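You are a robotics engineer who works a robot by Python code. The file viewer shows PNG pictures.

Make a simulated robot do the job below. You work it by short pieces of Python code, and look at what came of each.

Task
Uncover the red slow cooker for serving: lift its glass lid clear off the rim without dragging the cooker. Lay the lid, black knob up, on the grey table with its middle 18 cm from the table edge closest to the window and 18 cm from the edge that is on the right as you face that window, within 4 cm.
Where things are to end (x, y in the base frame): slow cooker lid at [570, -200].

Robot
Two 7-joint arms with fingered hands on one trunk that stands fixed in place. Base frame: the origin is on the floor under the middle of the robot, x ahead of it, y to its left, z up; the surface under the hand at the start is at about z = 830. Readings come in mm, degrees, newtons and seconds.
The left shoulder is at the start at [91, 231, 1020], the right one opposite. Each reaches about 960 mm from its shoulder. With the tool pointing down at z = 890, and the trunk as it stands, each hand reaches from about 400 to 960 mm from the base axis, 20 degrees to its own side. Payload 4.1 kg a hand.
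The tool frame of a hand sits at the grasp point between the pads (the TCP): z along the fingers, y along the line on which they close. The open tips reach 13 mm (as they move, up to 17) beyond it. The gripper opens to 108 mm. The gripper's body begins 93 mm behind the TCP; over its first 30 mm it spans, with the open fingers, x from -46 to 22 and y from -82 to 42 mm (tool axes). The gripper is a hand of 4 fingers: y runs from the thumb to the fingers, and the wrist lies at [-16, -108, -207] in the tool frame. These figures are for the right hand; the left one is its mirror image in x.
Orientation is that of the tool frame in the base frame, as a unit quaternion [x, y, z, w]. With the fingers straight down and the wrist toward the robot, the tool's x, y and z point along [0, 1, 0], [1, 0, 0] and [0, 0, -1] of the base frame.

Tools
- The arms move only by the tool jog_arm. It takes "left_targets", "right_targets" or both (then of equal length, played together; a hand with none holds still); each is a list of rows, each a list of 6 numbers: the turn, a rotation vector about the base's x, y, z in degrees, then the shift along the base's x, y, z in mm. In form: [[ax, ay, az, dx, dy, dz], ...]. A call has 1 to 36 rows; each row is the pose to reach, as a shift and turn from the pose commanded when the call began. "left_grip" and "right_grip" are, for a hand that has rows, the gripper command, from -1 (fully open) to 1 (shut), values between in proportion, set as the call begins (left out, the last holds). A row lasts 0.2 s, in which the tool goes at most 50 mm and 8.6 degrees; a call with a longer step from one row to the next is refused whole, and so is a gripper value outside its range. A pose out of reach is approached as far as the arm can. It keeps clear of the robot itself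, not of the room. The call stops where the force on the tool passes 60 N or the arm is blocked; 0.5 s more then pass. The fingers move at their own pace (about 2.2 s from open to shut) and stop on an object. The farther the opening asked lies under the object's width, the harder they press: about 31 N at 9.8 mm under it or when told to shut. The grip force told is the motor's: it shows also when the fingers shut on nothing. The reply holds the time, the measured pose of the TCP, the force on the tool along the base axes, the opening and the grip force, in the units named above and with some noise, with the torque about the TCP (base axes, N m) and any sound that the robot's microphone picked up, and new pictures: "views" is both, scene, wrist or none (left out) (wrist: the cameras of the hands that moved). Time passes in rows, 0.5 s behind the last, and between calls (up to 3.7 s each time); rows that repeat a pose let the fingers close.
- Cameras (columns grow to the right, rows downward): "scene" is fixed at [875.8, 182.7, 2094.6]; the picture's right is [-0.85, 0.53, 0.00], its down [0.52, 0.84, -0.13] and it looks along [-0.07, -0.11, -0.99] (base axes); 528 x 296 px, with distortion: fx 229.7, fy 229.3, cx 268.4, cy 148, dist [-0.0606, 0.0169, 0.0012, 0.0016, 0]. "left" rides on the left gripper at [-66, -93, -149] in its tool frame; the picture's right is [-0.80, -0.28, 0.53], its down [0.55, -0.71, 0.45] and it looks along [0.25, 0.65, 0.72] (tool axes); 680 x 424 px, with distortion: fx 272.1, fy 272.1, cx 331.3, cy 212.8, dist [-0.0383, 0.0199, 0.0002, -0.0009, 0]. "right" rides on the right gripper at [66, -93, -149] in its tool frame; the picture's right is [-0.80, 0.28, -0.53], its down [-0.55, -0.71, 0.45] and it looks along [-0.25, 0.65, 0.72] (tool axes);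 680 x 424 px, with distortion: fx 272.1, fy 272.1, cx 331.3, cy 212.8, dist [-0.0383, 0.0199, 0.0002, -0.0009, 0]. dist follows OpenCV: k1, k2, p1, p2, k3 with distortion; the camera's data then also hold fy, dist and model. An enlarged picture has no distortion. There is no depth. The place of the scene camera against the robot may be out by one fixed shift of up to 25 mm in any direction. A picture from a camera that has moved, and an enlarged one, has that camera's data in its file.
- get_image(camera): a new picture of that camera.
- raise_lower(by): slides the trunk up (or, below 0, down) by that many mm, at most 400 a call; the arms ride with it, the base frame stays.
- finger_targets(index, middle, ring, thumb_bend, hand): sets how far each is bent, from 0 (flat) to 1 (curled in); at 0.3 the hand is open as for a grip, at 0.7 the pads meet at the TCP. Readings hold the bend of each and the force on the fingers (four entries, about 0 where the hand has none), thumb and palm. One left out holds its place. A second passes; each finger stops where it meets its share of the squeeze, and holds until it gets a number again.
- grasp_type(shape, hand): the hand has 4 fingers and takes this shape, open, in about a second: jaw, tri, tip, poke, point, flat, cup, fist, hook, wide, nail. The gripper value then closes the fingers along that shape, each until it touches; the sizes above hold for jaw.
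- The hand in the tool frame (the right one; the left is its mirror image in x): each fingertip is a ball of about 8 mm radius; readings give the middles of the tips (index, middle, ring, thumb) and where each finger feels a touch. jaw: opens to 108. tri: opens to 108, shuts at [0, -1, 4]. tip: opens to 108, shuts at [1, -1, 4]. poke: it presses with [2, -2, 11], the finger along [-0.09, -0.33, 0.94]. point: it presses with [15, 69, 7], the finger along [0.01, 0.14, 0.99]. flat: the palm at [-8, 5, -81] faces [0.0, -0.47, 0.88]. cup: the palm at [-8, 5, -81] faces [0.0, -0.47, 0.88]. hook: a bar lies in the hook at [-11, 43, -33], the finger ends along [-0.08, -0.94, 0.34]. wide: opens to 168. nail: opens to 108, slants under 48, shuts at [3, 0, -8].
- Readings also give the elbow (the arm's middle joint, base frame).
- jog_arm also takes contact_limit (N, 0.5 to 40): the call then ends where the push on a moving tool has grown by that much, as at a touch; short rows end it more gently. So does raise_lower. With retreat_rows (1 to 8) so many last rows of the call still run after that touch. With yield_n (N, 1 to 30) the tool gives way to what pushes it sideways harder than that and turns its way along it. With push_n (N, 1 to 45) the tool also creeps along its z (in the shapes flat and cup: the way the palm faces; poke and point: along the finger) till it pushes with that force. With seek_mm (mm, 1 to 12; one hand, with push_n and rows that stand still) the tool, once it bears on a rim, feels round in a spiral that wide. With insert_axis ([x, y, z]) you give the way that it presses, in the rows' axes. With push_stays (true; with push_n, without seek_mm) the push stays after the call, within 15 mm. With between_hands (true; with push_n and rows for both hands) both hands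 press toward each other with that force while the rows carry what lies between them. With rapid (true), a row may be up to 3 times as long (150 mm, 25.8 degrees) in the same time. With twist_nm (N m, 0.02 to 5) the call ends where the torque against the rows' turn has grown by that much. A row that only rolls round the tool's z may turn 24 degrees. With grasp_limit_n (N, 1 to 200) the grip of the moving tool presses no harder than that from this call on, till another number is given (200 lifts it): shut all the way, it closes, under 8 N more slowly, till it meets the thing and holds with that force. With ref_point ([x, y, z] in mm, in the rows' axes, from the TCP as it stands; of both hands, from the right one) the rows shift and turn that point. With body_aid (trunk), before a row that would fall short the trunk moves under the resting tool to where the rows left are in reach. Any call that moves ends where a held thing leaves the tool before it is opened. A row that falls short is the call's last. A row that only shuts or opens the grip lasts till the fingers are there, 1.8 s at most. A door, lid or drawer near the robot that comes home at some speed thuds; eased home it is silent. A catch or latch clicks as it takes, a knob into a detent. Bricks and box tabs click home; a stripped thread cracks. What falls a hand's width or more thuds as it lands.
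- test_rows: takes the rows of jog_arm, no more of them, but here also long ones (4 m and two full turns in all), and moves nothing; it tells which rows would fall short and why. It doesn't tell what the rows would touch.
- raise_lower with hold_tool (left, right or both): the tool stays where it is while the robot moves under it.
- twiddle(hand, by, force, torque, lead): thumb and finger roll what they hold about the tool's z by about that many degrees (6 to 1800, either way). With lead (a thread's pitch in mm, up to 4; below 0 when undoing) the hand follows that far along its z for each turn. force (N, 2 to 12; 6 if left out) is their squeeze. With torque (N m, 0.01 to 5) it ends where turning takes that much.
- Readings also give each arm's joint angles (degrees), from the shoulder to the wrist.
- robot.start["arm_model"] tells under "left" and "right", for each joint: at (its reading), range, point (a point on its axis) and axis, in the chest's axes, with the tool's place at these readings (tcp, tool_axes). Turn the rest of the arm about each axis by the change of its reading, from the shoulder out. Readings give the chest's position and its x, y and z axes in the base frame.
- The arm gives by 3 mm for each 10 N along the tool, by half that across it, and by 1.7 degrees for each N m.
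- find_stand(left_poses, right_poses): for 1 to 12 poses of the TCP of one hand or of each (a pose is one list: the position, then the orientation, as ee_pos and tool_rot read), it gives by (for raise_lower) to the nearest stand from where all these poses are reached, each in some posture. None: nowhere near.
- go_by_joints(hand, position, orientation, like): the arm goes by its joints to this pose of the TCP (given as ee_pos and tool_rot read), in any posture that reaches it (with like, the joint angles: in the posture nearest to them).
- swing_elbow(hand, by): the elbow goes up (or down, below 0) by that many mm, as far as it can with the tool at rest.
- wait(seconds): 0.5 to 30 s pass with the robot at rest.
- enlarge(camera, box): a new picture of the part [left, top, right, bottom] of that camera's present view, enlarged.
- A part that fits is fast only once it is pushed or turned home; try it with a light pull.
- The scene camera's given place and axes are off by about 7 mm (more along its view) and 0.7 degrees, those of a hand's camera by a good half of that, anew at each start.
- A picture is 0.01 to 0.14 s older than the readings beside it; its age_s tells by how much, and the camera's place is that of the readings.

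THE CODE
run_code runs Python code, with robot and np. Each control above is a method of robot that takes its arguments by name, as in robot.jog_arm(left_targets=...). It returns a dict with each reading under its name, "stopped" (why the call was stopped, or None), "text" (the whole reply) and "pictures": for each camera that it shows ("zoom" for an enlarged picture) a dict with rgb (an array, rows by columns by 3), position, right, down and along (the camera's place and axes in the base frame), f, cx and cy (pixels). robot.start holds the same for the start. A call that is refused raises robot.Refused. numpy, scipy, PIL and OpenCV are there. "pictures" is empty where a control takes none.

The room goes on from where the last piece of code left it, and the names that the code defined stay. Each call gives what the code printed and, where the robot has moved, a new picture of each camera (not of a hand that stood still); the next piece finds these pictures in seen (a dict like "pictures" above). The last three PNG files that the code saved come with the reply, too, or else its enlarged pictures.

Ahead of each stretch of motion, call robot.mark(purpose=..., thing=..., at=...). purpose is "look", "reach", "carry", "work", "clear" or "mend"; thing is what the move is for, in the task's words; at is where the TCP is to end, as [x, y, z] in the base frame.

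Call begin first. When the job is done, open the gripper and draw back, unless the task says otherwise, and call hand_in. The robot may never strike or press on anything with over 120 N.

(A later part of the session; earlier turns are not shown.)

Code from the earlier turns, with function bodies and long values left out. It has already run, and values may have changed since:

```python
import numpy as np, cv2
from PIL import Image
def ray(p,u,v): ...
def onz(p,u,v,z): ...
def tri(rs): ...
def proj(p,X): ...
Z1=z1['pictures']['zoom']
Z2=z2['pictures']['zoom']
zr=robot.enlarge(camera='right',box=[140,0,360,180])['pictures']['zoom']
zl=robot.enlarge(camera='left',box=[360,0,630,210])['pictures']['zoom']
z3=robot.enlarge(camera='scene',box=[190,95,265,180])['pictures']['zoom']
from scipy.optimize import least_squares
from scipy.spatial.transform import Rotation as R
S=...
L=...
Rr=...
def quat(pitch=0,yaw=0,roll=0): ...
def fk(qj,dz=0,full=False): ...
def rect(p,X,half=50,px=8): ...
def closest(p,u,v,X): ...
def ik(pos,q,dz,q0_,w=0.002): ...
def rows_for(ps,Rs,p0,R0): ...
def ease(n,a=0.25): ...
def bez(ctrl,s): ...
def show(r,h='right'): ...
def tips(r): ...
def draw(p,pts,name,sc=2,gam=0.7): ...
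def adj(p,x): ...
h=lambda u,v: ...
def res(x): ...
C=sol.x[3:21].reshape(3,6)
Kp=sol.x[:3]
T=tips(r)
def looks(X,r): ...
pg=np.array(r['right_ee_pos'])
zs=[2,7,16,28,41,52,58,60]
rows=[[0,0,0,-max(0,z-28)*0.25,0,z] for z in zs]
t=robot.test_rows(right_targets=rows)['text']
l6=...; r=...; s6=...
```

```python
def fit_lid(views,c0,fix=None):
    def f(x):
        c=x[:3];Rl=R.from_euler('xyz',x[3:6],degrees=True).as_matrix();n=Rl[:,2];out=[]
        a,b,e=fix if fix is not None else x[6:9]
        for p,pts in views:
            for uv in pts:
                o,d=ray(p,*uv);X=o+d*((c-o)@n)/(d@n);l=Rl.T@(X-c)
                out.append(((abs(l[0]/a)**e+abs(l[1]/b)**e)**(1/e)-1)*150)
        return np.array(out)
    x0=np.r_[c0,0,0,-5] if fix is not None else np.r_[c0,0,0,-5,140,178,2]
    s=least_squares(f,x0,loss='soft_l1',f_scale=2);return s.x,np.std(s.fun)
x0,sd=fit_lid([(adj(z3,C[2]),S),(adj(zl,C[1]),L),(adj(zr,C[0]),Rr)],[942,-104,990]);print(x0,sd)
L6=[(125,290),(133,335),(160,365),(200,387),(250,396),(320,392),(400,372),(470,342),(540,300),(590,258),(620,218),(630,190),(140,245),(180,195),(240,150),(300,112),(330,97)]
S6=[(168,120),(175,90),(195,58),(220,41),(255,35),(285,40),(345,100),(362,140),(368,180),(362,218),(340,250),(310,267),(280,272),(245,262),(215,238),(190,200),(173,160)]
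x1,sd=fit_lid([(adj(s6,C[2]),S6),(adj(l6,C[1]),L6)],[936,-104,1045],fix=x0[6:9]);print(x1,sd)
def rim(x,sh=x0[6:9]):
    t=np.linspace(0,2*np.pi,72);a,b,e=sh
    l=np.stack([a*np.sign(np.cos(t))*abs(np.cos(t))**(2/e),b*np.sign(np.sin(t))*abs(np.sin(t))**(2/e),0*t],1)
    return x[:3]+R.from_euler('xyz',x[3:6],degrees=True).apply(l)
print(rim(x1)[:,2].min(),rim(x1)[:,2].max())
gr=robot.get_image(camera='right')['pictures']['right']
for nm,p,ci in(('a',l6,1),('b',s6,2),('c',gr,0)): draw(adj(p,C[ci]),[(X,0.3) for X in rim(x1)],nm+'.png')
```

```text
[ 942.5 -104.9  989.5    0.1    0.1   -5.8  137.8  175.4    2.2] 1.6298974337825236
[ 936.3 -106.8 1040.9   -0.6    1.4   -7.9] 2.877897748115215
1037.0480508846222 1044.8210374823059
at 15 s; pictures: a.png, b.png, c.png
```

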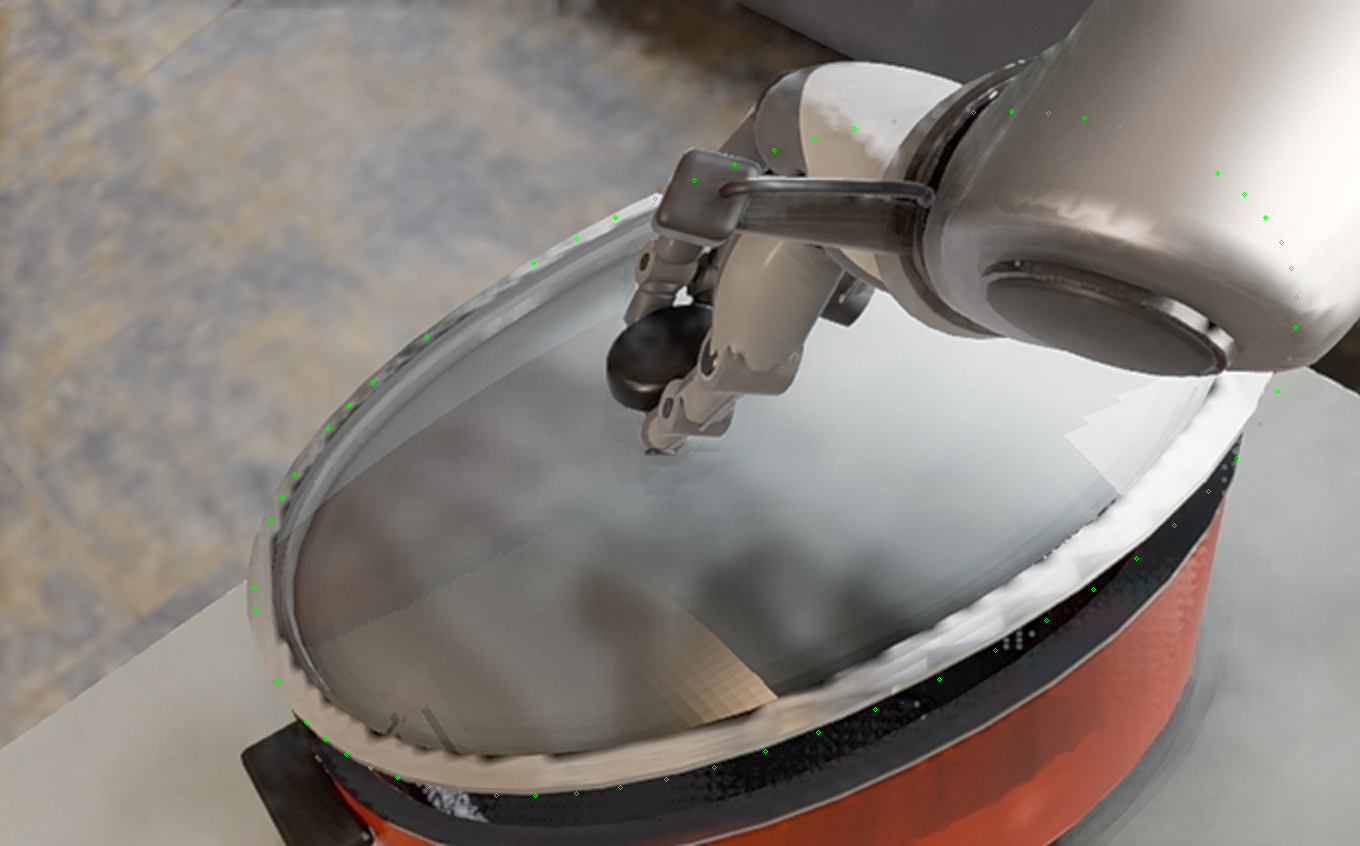

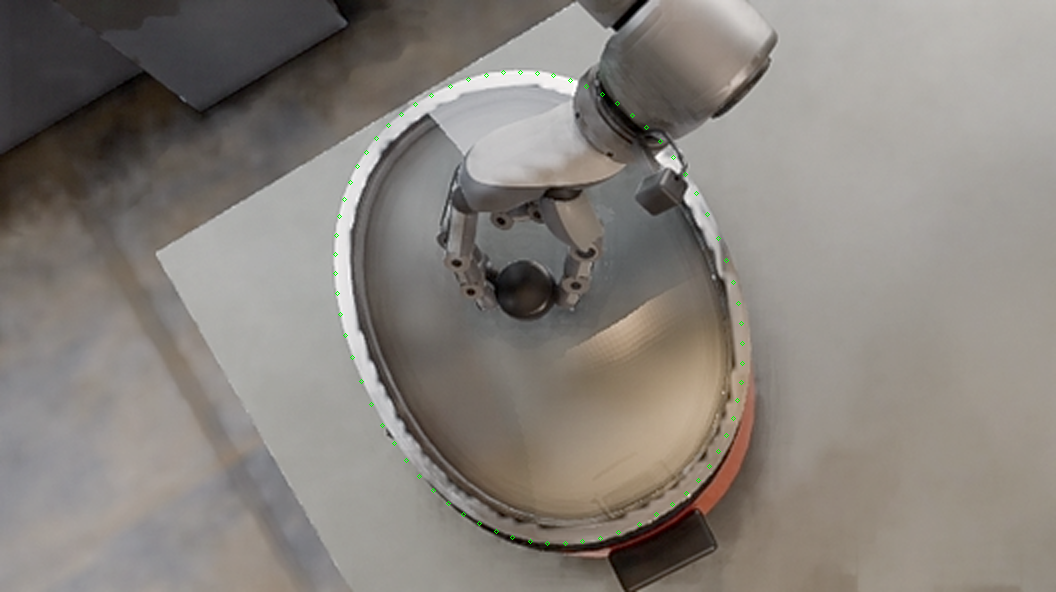

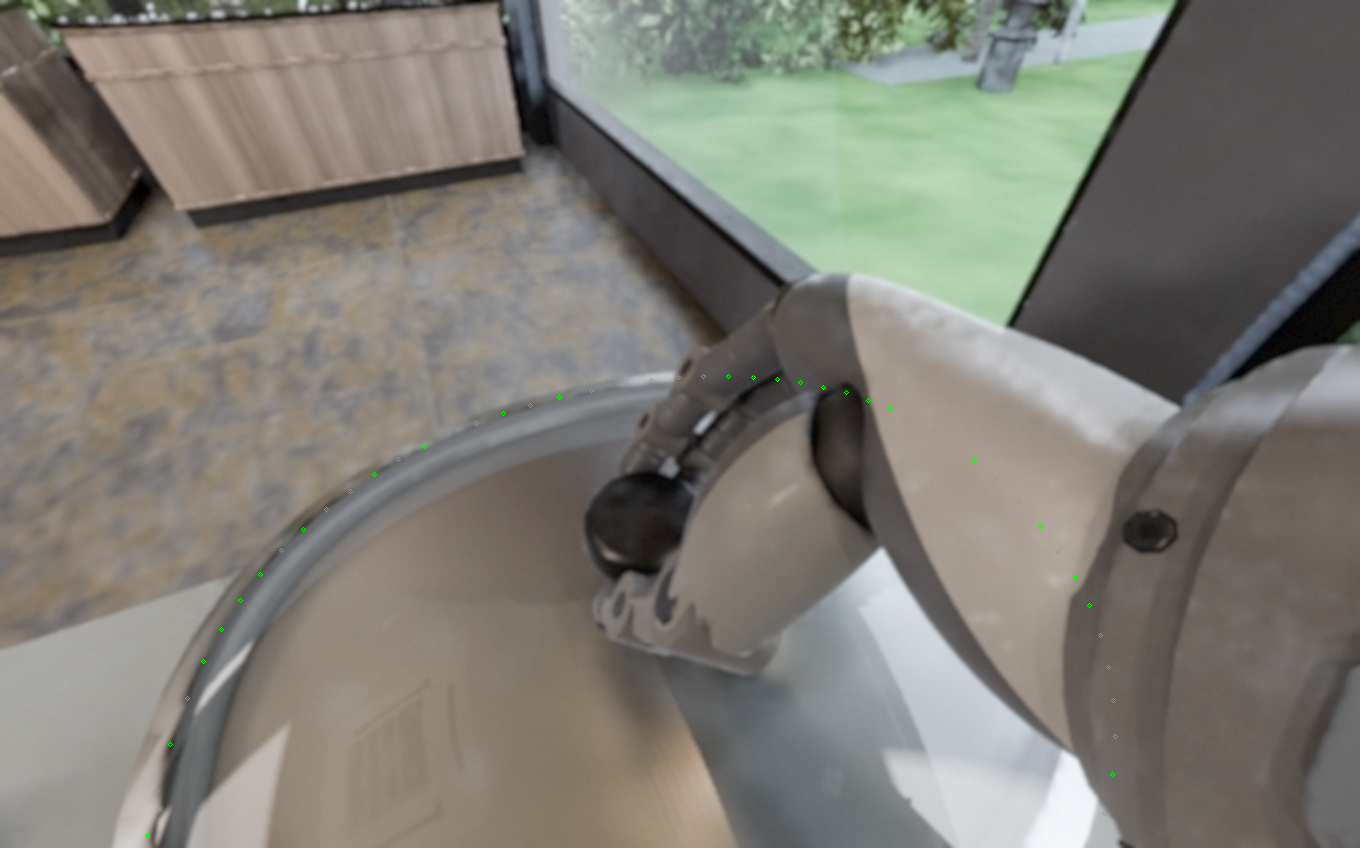

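```python
p0=np.array(r['right_ee_pos'])
Hv=np.array([570.5,-198,915.])
# level run, then a rounded corner and a straight descent
A=p0;B=np.array([690,-170,1102.]);Cc=np.array([572,-197.5,1102.]);D=np.array([570.5,-198,990.])
seg=np.vstack([bez([A,A+[-60,-15,12],B+[60,15,0],B],np.linspace(0,1,100)),bez([B,B+[-85,-21,0],D+[0,0,85],D],np.linspace(0,1,100))[1:],bez([D,Hv],np.linspace(0,1,30))[1:]])
Ls=np.r_[0,np.cumsum(np.linalg.norm(np.diff(seg,axis=0),axis=1))];print(Ls[-1])
s=ease(20,0.28)*Ls[-1]
ps=np.stack([np.interp(s,Ls,seg[:,k]) for k in range(3)],1)
print(ps)
rows=[[0,0,0,*(p-p0)] for p in ps]
t=robot.test_rows(right_targets=rows+[[0,0,0,*(Hv-[0,0,45]-p0)]])['text'];print(t)
if t.startswith('every row'):
    robot.mark(purpose='carry',thing='slow cooker lid',at=[570.5,-198,888])
    r=robot.jog_arm(right_targets=rows,views='none')
    show(r)
    l7,s7,w7=looks(np.array(r['right_ee_pos'])-[0,0,30],r)
```

```text
524.9072803144098
[[ 932.6 -103.9 1093. ]
 [ 923.1 -106.4 1094.6]
 [ 907.4 -110.5 1096.6]
 [ 885.3 -116.5 1098.6]
 [ 857.  -124.3 1100.3]
 [ 822.9 -133.8 1101.5]
 [ 787.8 -143.6 1102.1]
 [ 752.7 -153.3 1102.2]
 [ 717.5 -162.9 1102.1]
 [ 682.2 -171.9 1101.9]
 [ 646.9 -180.5 1098.9]
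 [ 613.2 -188.5 1088.1]
 [ 586.8 -194.5 1064.3]
 [ 574.  -197.3 1030.5]
 [ 570.6 -198.   995.6]
 [ 570.5 -198.   966.4]
 [ 570.5 -198.   943.8]
 [ 570.5 -198.   927.7]
 [ 570.5 -198.   918.1]
 [ 570.5 -198.   915. ]]
every row is in reach
right fingertips at the last pose, as now bent (base frame): [[593.0, -205.0, 874.0], [581.0, -216.0, 862.0], [524.0, -243.0, 913.0], [548.0, -181.0, 866.0]]
stopped None t 20.1
  right_ee_pos [570.3, -197.5, 915.7]
  right_tool_rot [0.862, 0.408, 0.28, -0.111]
  right_contact_force [-0.4, 0.5, -4.6]
  right_wrist_torque [-0.01, -0.02, 0.0]
  right_opening 27.6
  right_grip_force 30.4
  right_shape tri
  right_bend [0.59, 0.61, 1.0, 0.55]
  right_finger forces [15.8, 33.9, 0.0, 0.1, 26.9, 0.0]
  right_fingertips [[10.6, 22.1, 3.6], [-7.7, 19.7, 3.5], [-26.9, -4.9, -70.7], [-2.0, -27.1, 2.3]]
  right_touch [[8.9, 18.2, 2.6], [-8.6, 18.4, 4.5], None, [-0.9, -22.5, -0.8]]
  right_joint angles [43.5, 63.8, -43.9, 132.1, -150.9, 84.1, -59.5]
  right_elbow [293.1, -545.5, 1075.3]
  chest position [6.4, -0.6, 1169.4]
at 20 s; pictures: scene, right, 171_zoom.png, 173_zoom.png, 175_zoom.png
```

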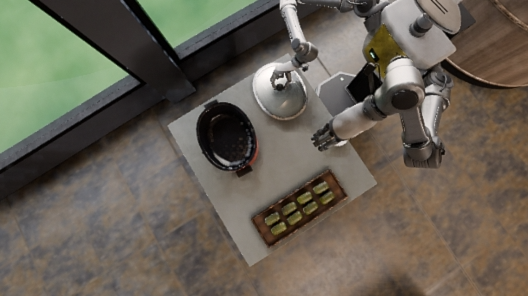

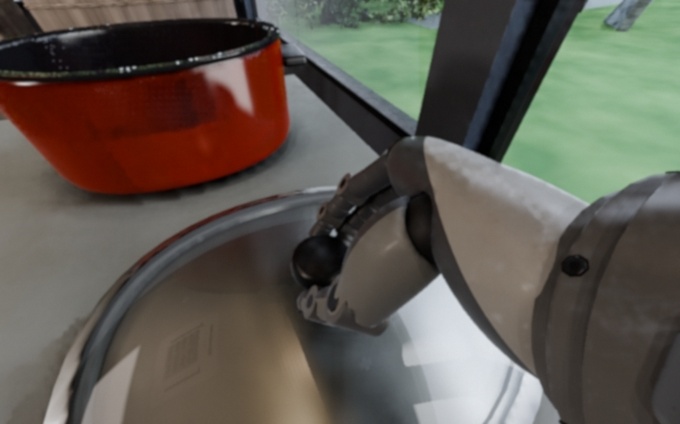

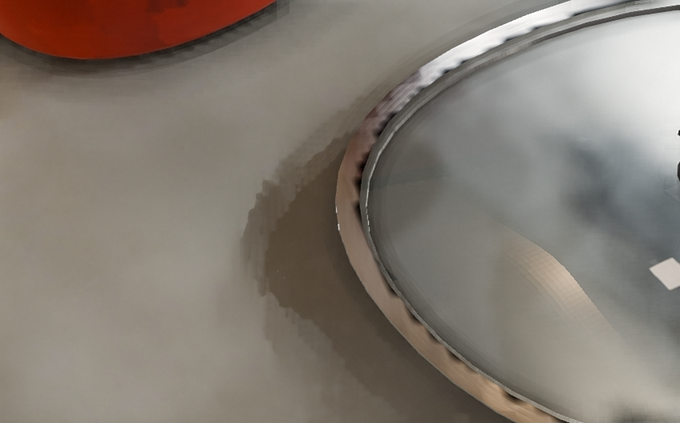

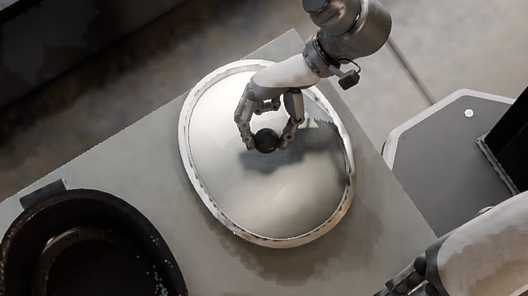

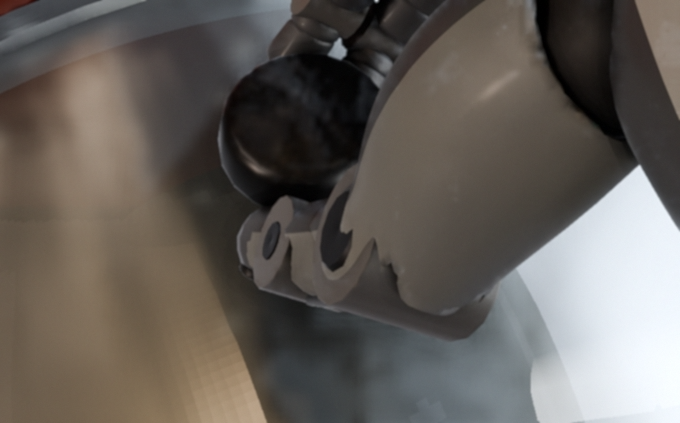

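```python
robot.mark(purpose='carry',thing='slow cooker lid',at=[570.5,-198,882])
rows=[[0,0,0,0,0,-z] for z in (5,10,15,20,24,27,30,33,36,39,42,45,48)]
r=robot.jog_arm(right_targets=rows,contact_limit=5,views='none')
show(r)
l8,s8,w8=looks(np.array(r['right_ee_pos'])-[0,0,30],r)
```

```text
stopped stopped in row 11 (right hand): the force on the tool changed by as much as was asked; the commanded pose now lies on the row's line, as far along as the tool got t 22.8
  right_ee_pos [568.0, -200.1, 882.3]
  right_tool_rot [0.861, 0.411, 0.282, -0.103]
  right_contact_force [-0.8, 1.4, -2.4]
  right_wrist_torque [-0.21, -0.26, 0.09]
  right_opening 27.0
  right_grip_force 30.7
  right_shape tri
  right_bend [0.6, 0.62, 1.0, 0.55]
  right_finger forces [16.3, 36.4, 0.0, 0.1, 28.9, 0.0]
  right_fingertips [[9.3, 21.9, 4.0], [-9.2, 18.3, 4.3], [-26.9, -4.9, -70.7], [-1.4, -28.5, 2.9]]
  right_touch [[8.8, 17.8, 3.8], [-10.8, 16.9, 6.1], None, [-1.5, -24.2, -0.3]]
  right_joint angles [40.4, 62.7, -46.4, 131.3, -156.7, 82.0, -58.9]
  right_elbow [285.8, -543.0, 1055.3]
  chest position [6.1, -0.4, 1169.3]
at 23 s; pictures: scene, right, 179_zoom.png, 181_zoom.png, 183_zoom.png
```

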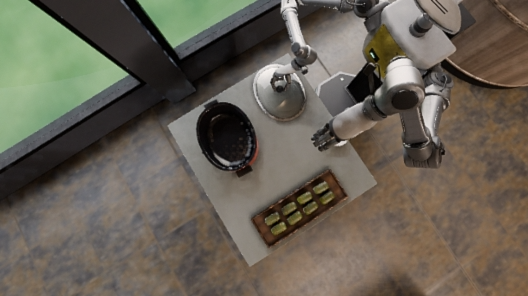

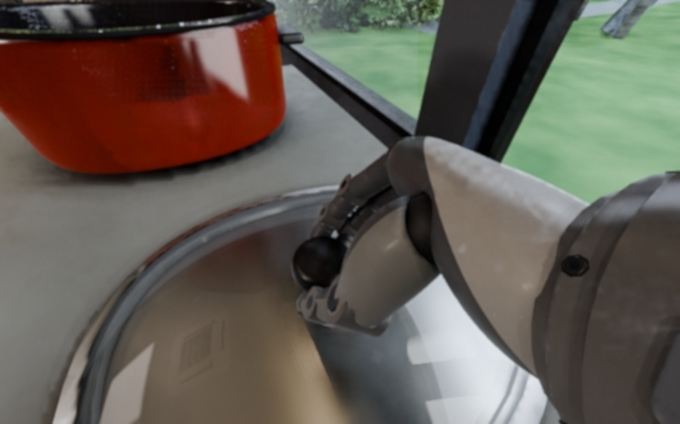

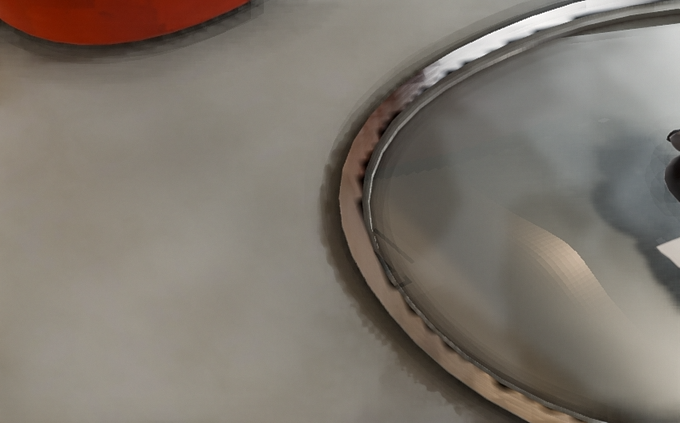

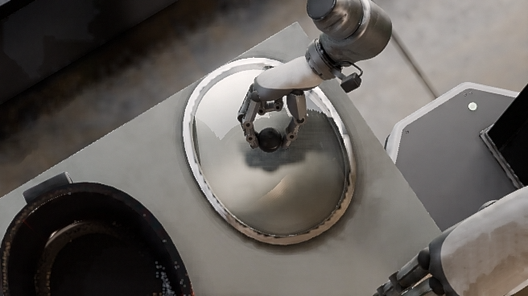

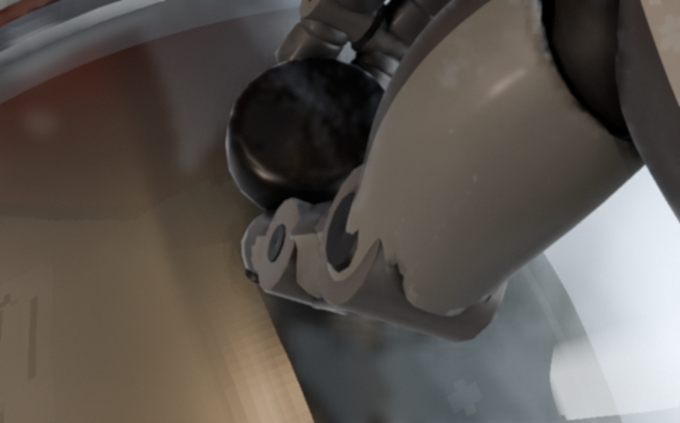

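```python
L8=[(340,200),(343,165),(358,130),(385,97),(430,62),(490,30),(560,4),(345,240),(365,282),(400,330),(450,378),(505,420)]
S8=[(182,125),(187,100),(203,77),(228,61),(255,57),(345,130),(354,160),(355,190),(345,218),(322,237),(290,246),(260,243),(230,226),(205,197),(188,160)]
x2,sd=fit_lid([(adj(s8,C[2]),S8),(adj(l8,C[1]),L8)],[568,-200,838],fix=x0[6:9]);print(x2,sd)
rz=rim(x2);print(rz[rz[:,2].argmin()],rz[rz[:,2].argmax()])
gr=robot.get_image(camera='right')['pictures']['right']
for nm,p,ci in(('a',l8,1),('b',s8,2),('c',gr,0)): draw(adj(p,C[ci]),[(X,0.3) for X in rim(x2)],nm+'.png')
```

```text
[ 565.7 -197.9  851.7   -2.2   -0.    -2.9] 1.6857257762543874
[570.3 -22.6 844.8] [ 552.8 -372.7  858.5]
at 23 s; pictures: a.png, b.png, c.png
```

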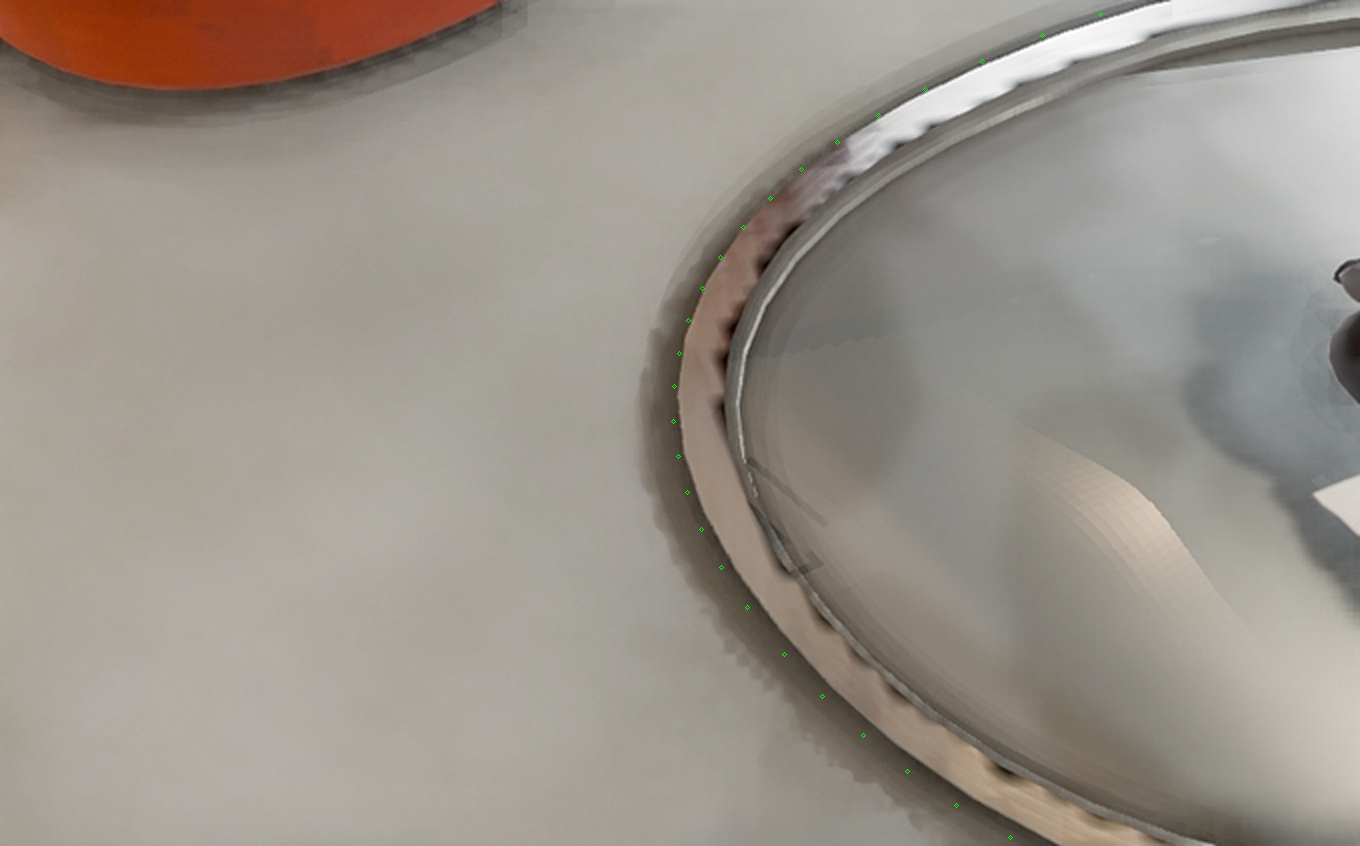

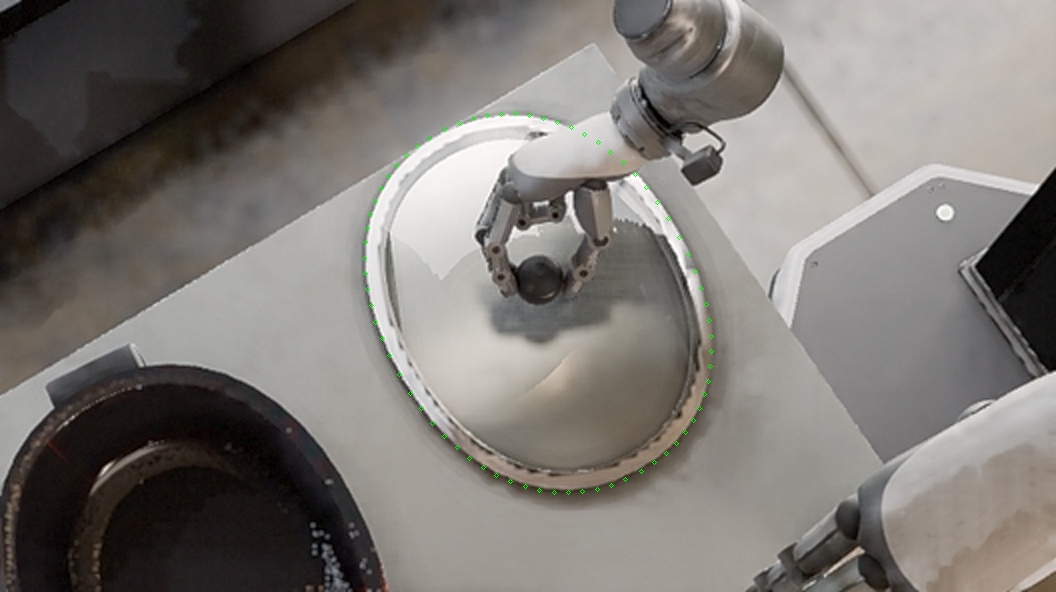

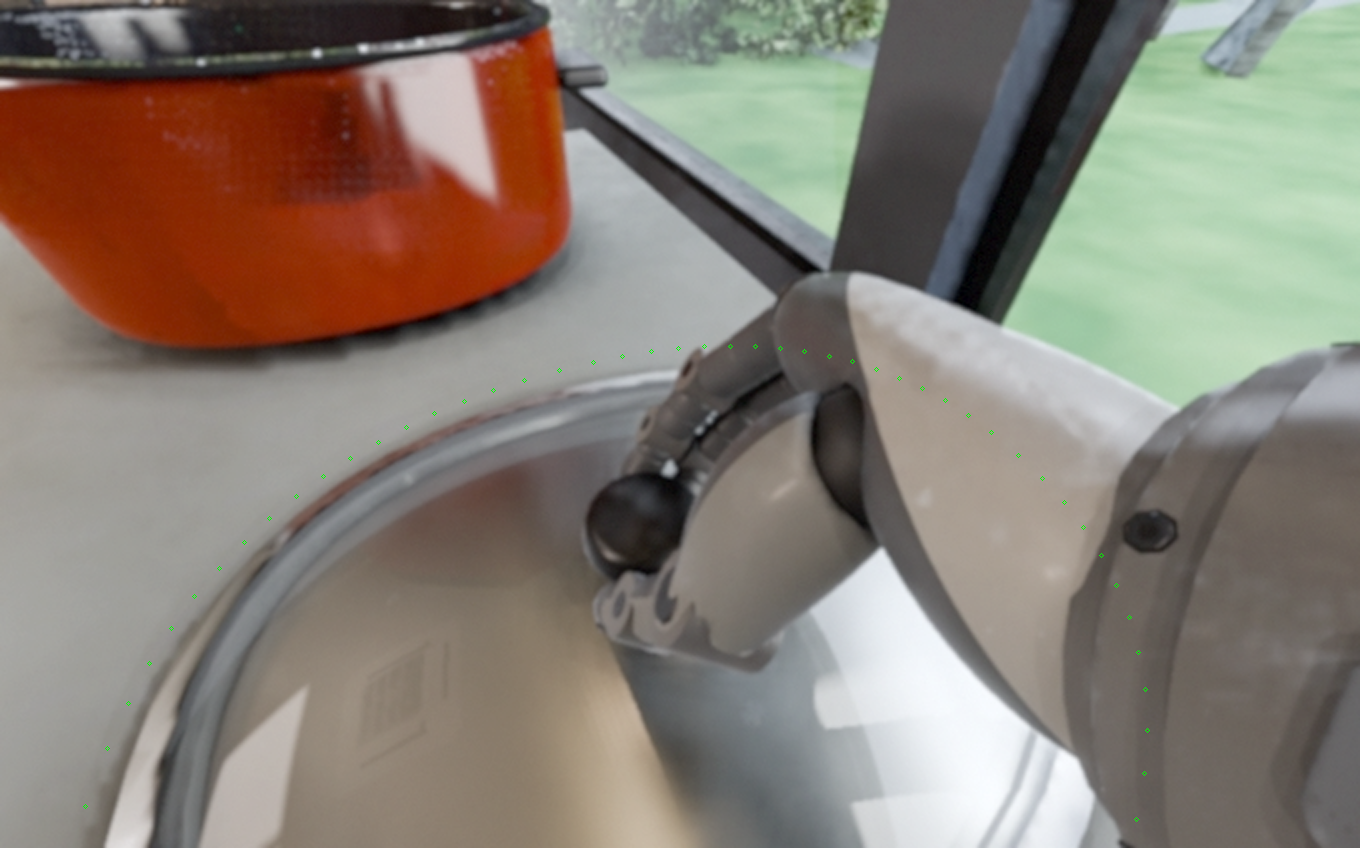

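```python
robot.mark(purpose='carry',thing='slow cooker lid',at=[570,-199,878])
rows=[[-0.7*k,-0.9*k,0,1.5*k,1.5*k,-z] for k,z in ((0.4,1.5),(0.8,3),(1,4.5),(1,6))]
r=robot.jog_arm(right_targets=rows,contact_limit=5,views='none')
show(r)
```

```text
stopped stopped in row 4 (right hand): the force on the tool changed by as much as was asked; the commanded pose now lies on the row's line, as far along as the tool got t 24.1
  right_ee_pos [568.7, -199.3, 880.1]
  right_tool_rot [0.861, 0.41, 0.284, -0.096]
  right_contact_force [0.8, -0.1, -2.7]
  right_wrist_torque [-0.2, -0.13, -0.01]
  right_opening 26.6
  right_grip_force 30.9
  right_shape tri
  right_bend [0.6, 0.62, 1.0, 0.55]
  right_finger forces [17.6, 38.7, 0.0, 0.0, 28.9, 0.0]
  right_fingertips [[9.3, 21.9, 4.0], [-9.2, 18.3, 4.3], [-26.9, -4.9, -70.7], [-1.4, -28.5, 2.9]]
  right_touch [[7.3, 17.9, 3.4], [-8.8, 17.9, 6.1], None, [-2.0, -23.3, -0.7]]
  right_joint angles [40.4, 62.0, -46.9, 131.4, -158.1, 82.9, -58.8]
  right_elbow [285.6, -541.6, 1056.2]
  chest position [6.1, -0.7, 1169.3]
at 24 s; pictures: scene
```

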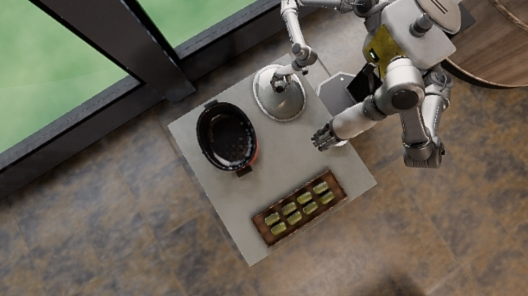

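```python
robot.mark(purpose='clear',thing='slow cooker lid',at=list(r['right_ee_pos']))
r=robot.jog_arm(right_targets=[[0,0,0,0,0,0]],right_grip=-0.35,views='none')
show(r)
if r['right_opening']>56 and max(r['right_finger forces'])<4:
    p0=np.array(r['right_ee_pos']);E=p0+[-35,-50,180]
    ps=bez([p0,p0+[0,0,90],E],ease(8,0.35))
    rows=[[0,0,0,*(p-p0)] for p in ps]
    t=robot.test_rows(right_targets=rows)['text'];print(t)
    if t.startswith('every row'):
        robot.mark(purpose='clear',thing='slow cooker lid',at=list(E))
        r=robot.jog_arm(right_targets=rows,right_grip=-1.0,views='both')
        print(r['text'])
```

```text
stopped None t 25.8
  right_ee_pos [570.5, -197.5, 879.8]
  right_tool_rot [0.861, 0.409, 0.285, -0.102]
  right_contact_force [-0.1, 1.0, -0.3]
  right_mean force [0.26, -0.11, -0.58]
  right_wrist_torque [0.01, 0.0, 0.02]
  right_opening 72.7
  right_grip_force 0.2
  right_shape tri
  right_bend [0.43, 0.43, 0.95, 0.44]
  right_finger forces [0.1, 0.0, 0.1, 0.0, 0.0, 0.1]
  right_fingertips [[10.4, 44.4, 3.9], [-9.5, 44.4, 4.4], [-27.0, -6.9, -59.2], [-5.0, -44.9, 2.5]]
  right_joint angles [40.3, 62.0, -46.7, 131.2, -157.7, 82.3, -58.6]
  right_elbow [284.9, -541.8, 1053.5]
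  chest position [3.9, -1.0, 1169.5]
every row is in reach
right fingertips at the last pose, as now bent (base frame): [[576.0, -268.0, 1064.0], [567.0, -280.0, 1053.0], [493.0, -285.0, 1092.0], [500.0, -220.0, 1051.0]]
time_s: 27.8
left_ee_pos: [632.2, 161.5, 1412.2]
left_tool_rot: [0.707, 0.707, -0.001, -0.001]
left_contact_force: [-0.3, 0.0, -0.2]
left_wrist_torque: [-0.02, 0.03, 0.01]
left_opening: 107.5
left_grip_force: 0.0
left_shape: jaw
left_bend: [0.3, 0.3, 0.3, 0.3]
left_finger forces: [0.0, 0.1, 0.1, 0.0, 0.0, 0.0]
left_fingertips: [[-9.1, 61.5, 3.8], [10.1, 61.3, 4.2], [27.7, 62.3, 0.1], [7.5, -61.3, 2.5]]
left_joint angles: [106.4, 49.7, -40.1, 88.5, 77.8, -115.6, 56.5]
left_elbow: [402.2, 378.8, 1363.2]
right_ee_pos: [535.3, -249.6, 1060.2]
right_tool_rot: [0.861, 0.409, 0.285, -0.102]
right_contact_force: [0.3, 0.0, -0.8]
right_wrist_torque: [-0.02, 0.01, -0.03]
right_opening: 102.8
right_grip_force: 0.2
right_shape: tri
right_bend: [0.31, 0.3, 0.95, 0.33]
right_finger forces: [0.0, 0.1, 0.0, 0.0, 0.0, 0.0]
right_fingertips: [[10.6, 60.9, 4.5], [-8.7, 61.6, 3.6], [-27.0, -6.9, -59.2], [-7.0, -60.7, 2.4]]
right_joint angles: [51.1, 81.3, -30.0, 137.3, -125.7, 84.4, -63.0]
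right_elbow: [245.3, -587.9, 1188.4]
right joints allow a turn about the tool's z of: [280.0, -60.0]
trunk travel left (down, up): [-676.0, 264.0]
chest position: [3.8, -1.3, 1169.5]
chest axes: [[1.0, 0.0, -0.0038], [0.0, 1.0, 0.0008], [0.0038, -0.0008, 1.0]]
at 28 s; pictures: scene, right
```

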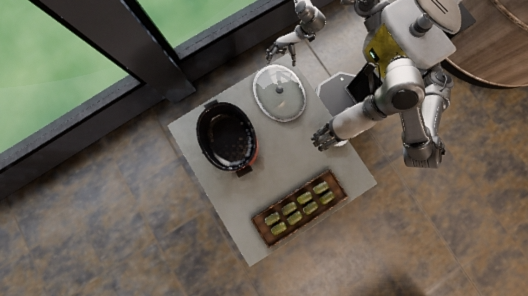

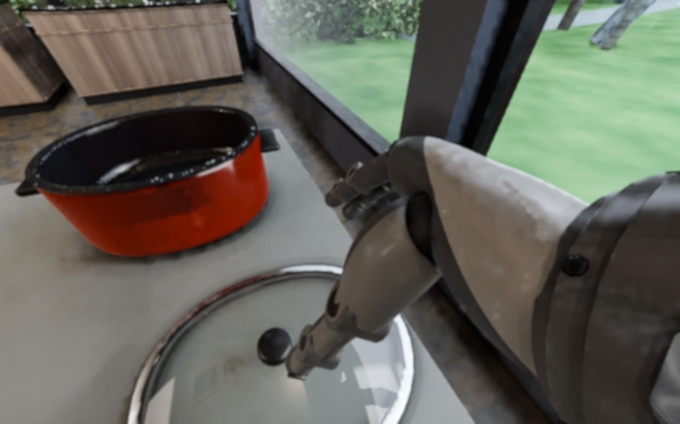

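```python
ze=robot.enlarge(camera='scene',box=[180,90,280,190])['pictures']['zoom']
zf=robot.enlarge(camera='scene',box=[240,48,325,130])['pictures']['zoom']
Image.fromarray(np.vstack([Z2['rgb'],ze['rgb']])).save('a.png')
draw(adj(zf,C[2]),[([570,-200,881],21),([390,-380,830],2)],'b.png')
print('knob by right cam',onz(adj(r['pictures']['right'],C[0]),275,346,881))
g=zf['rgb'].mean(2);uv=proj(adj(zf,C[2]),[570,-200,881])[0]
yy,xx=np.mgrid[:g.shape[0],:g.shape[1]];m=(g<70)&((xx-uv[0])**2+(yy-uv[1])**2<22**2)
print('knob by scene',onz(adj(zf,C[2]),xx[m].mean(),yy[m].mean(),883))
print('corner',onz(adj(Z1,C[2]),280,18,830))
```

```text
knob by right cam [ 571.5 -198.7  881. ]
knob by scene [ 568.1 -194.2  883. ]
corner [ 384.3 -385.3  830. ]
at 28 s; pictures: a.png, b.png
```

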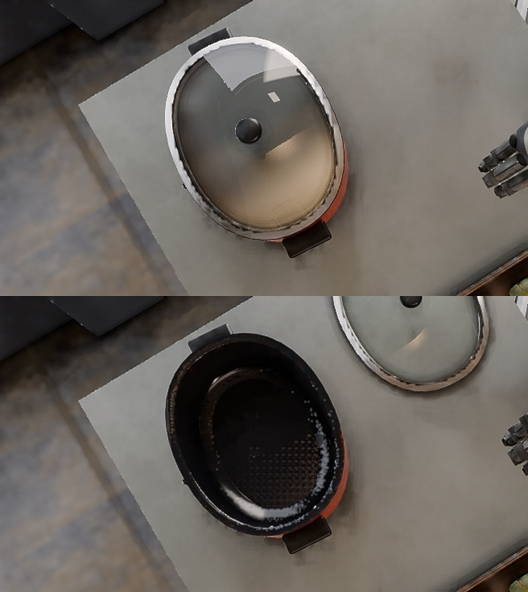

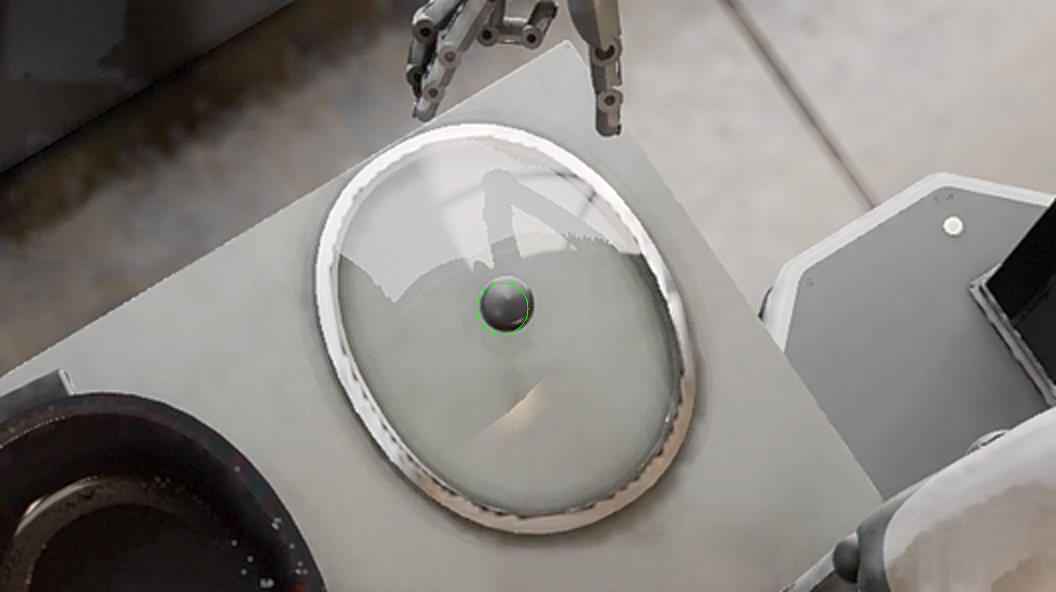

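Request:
hand_in()

```text
Handed in.
```

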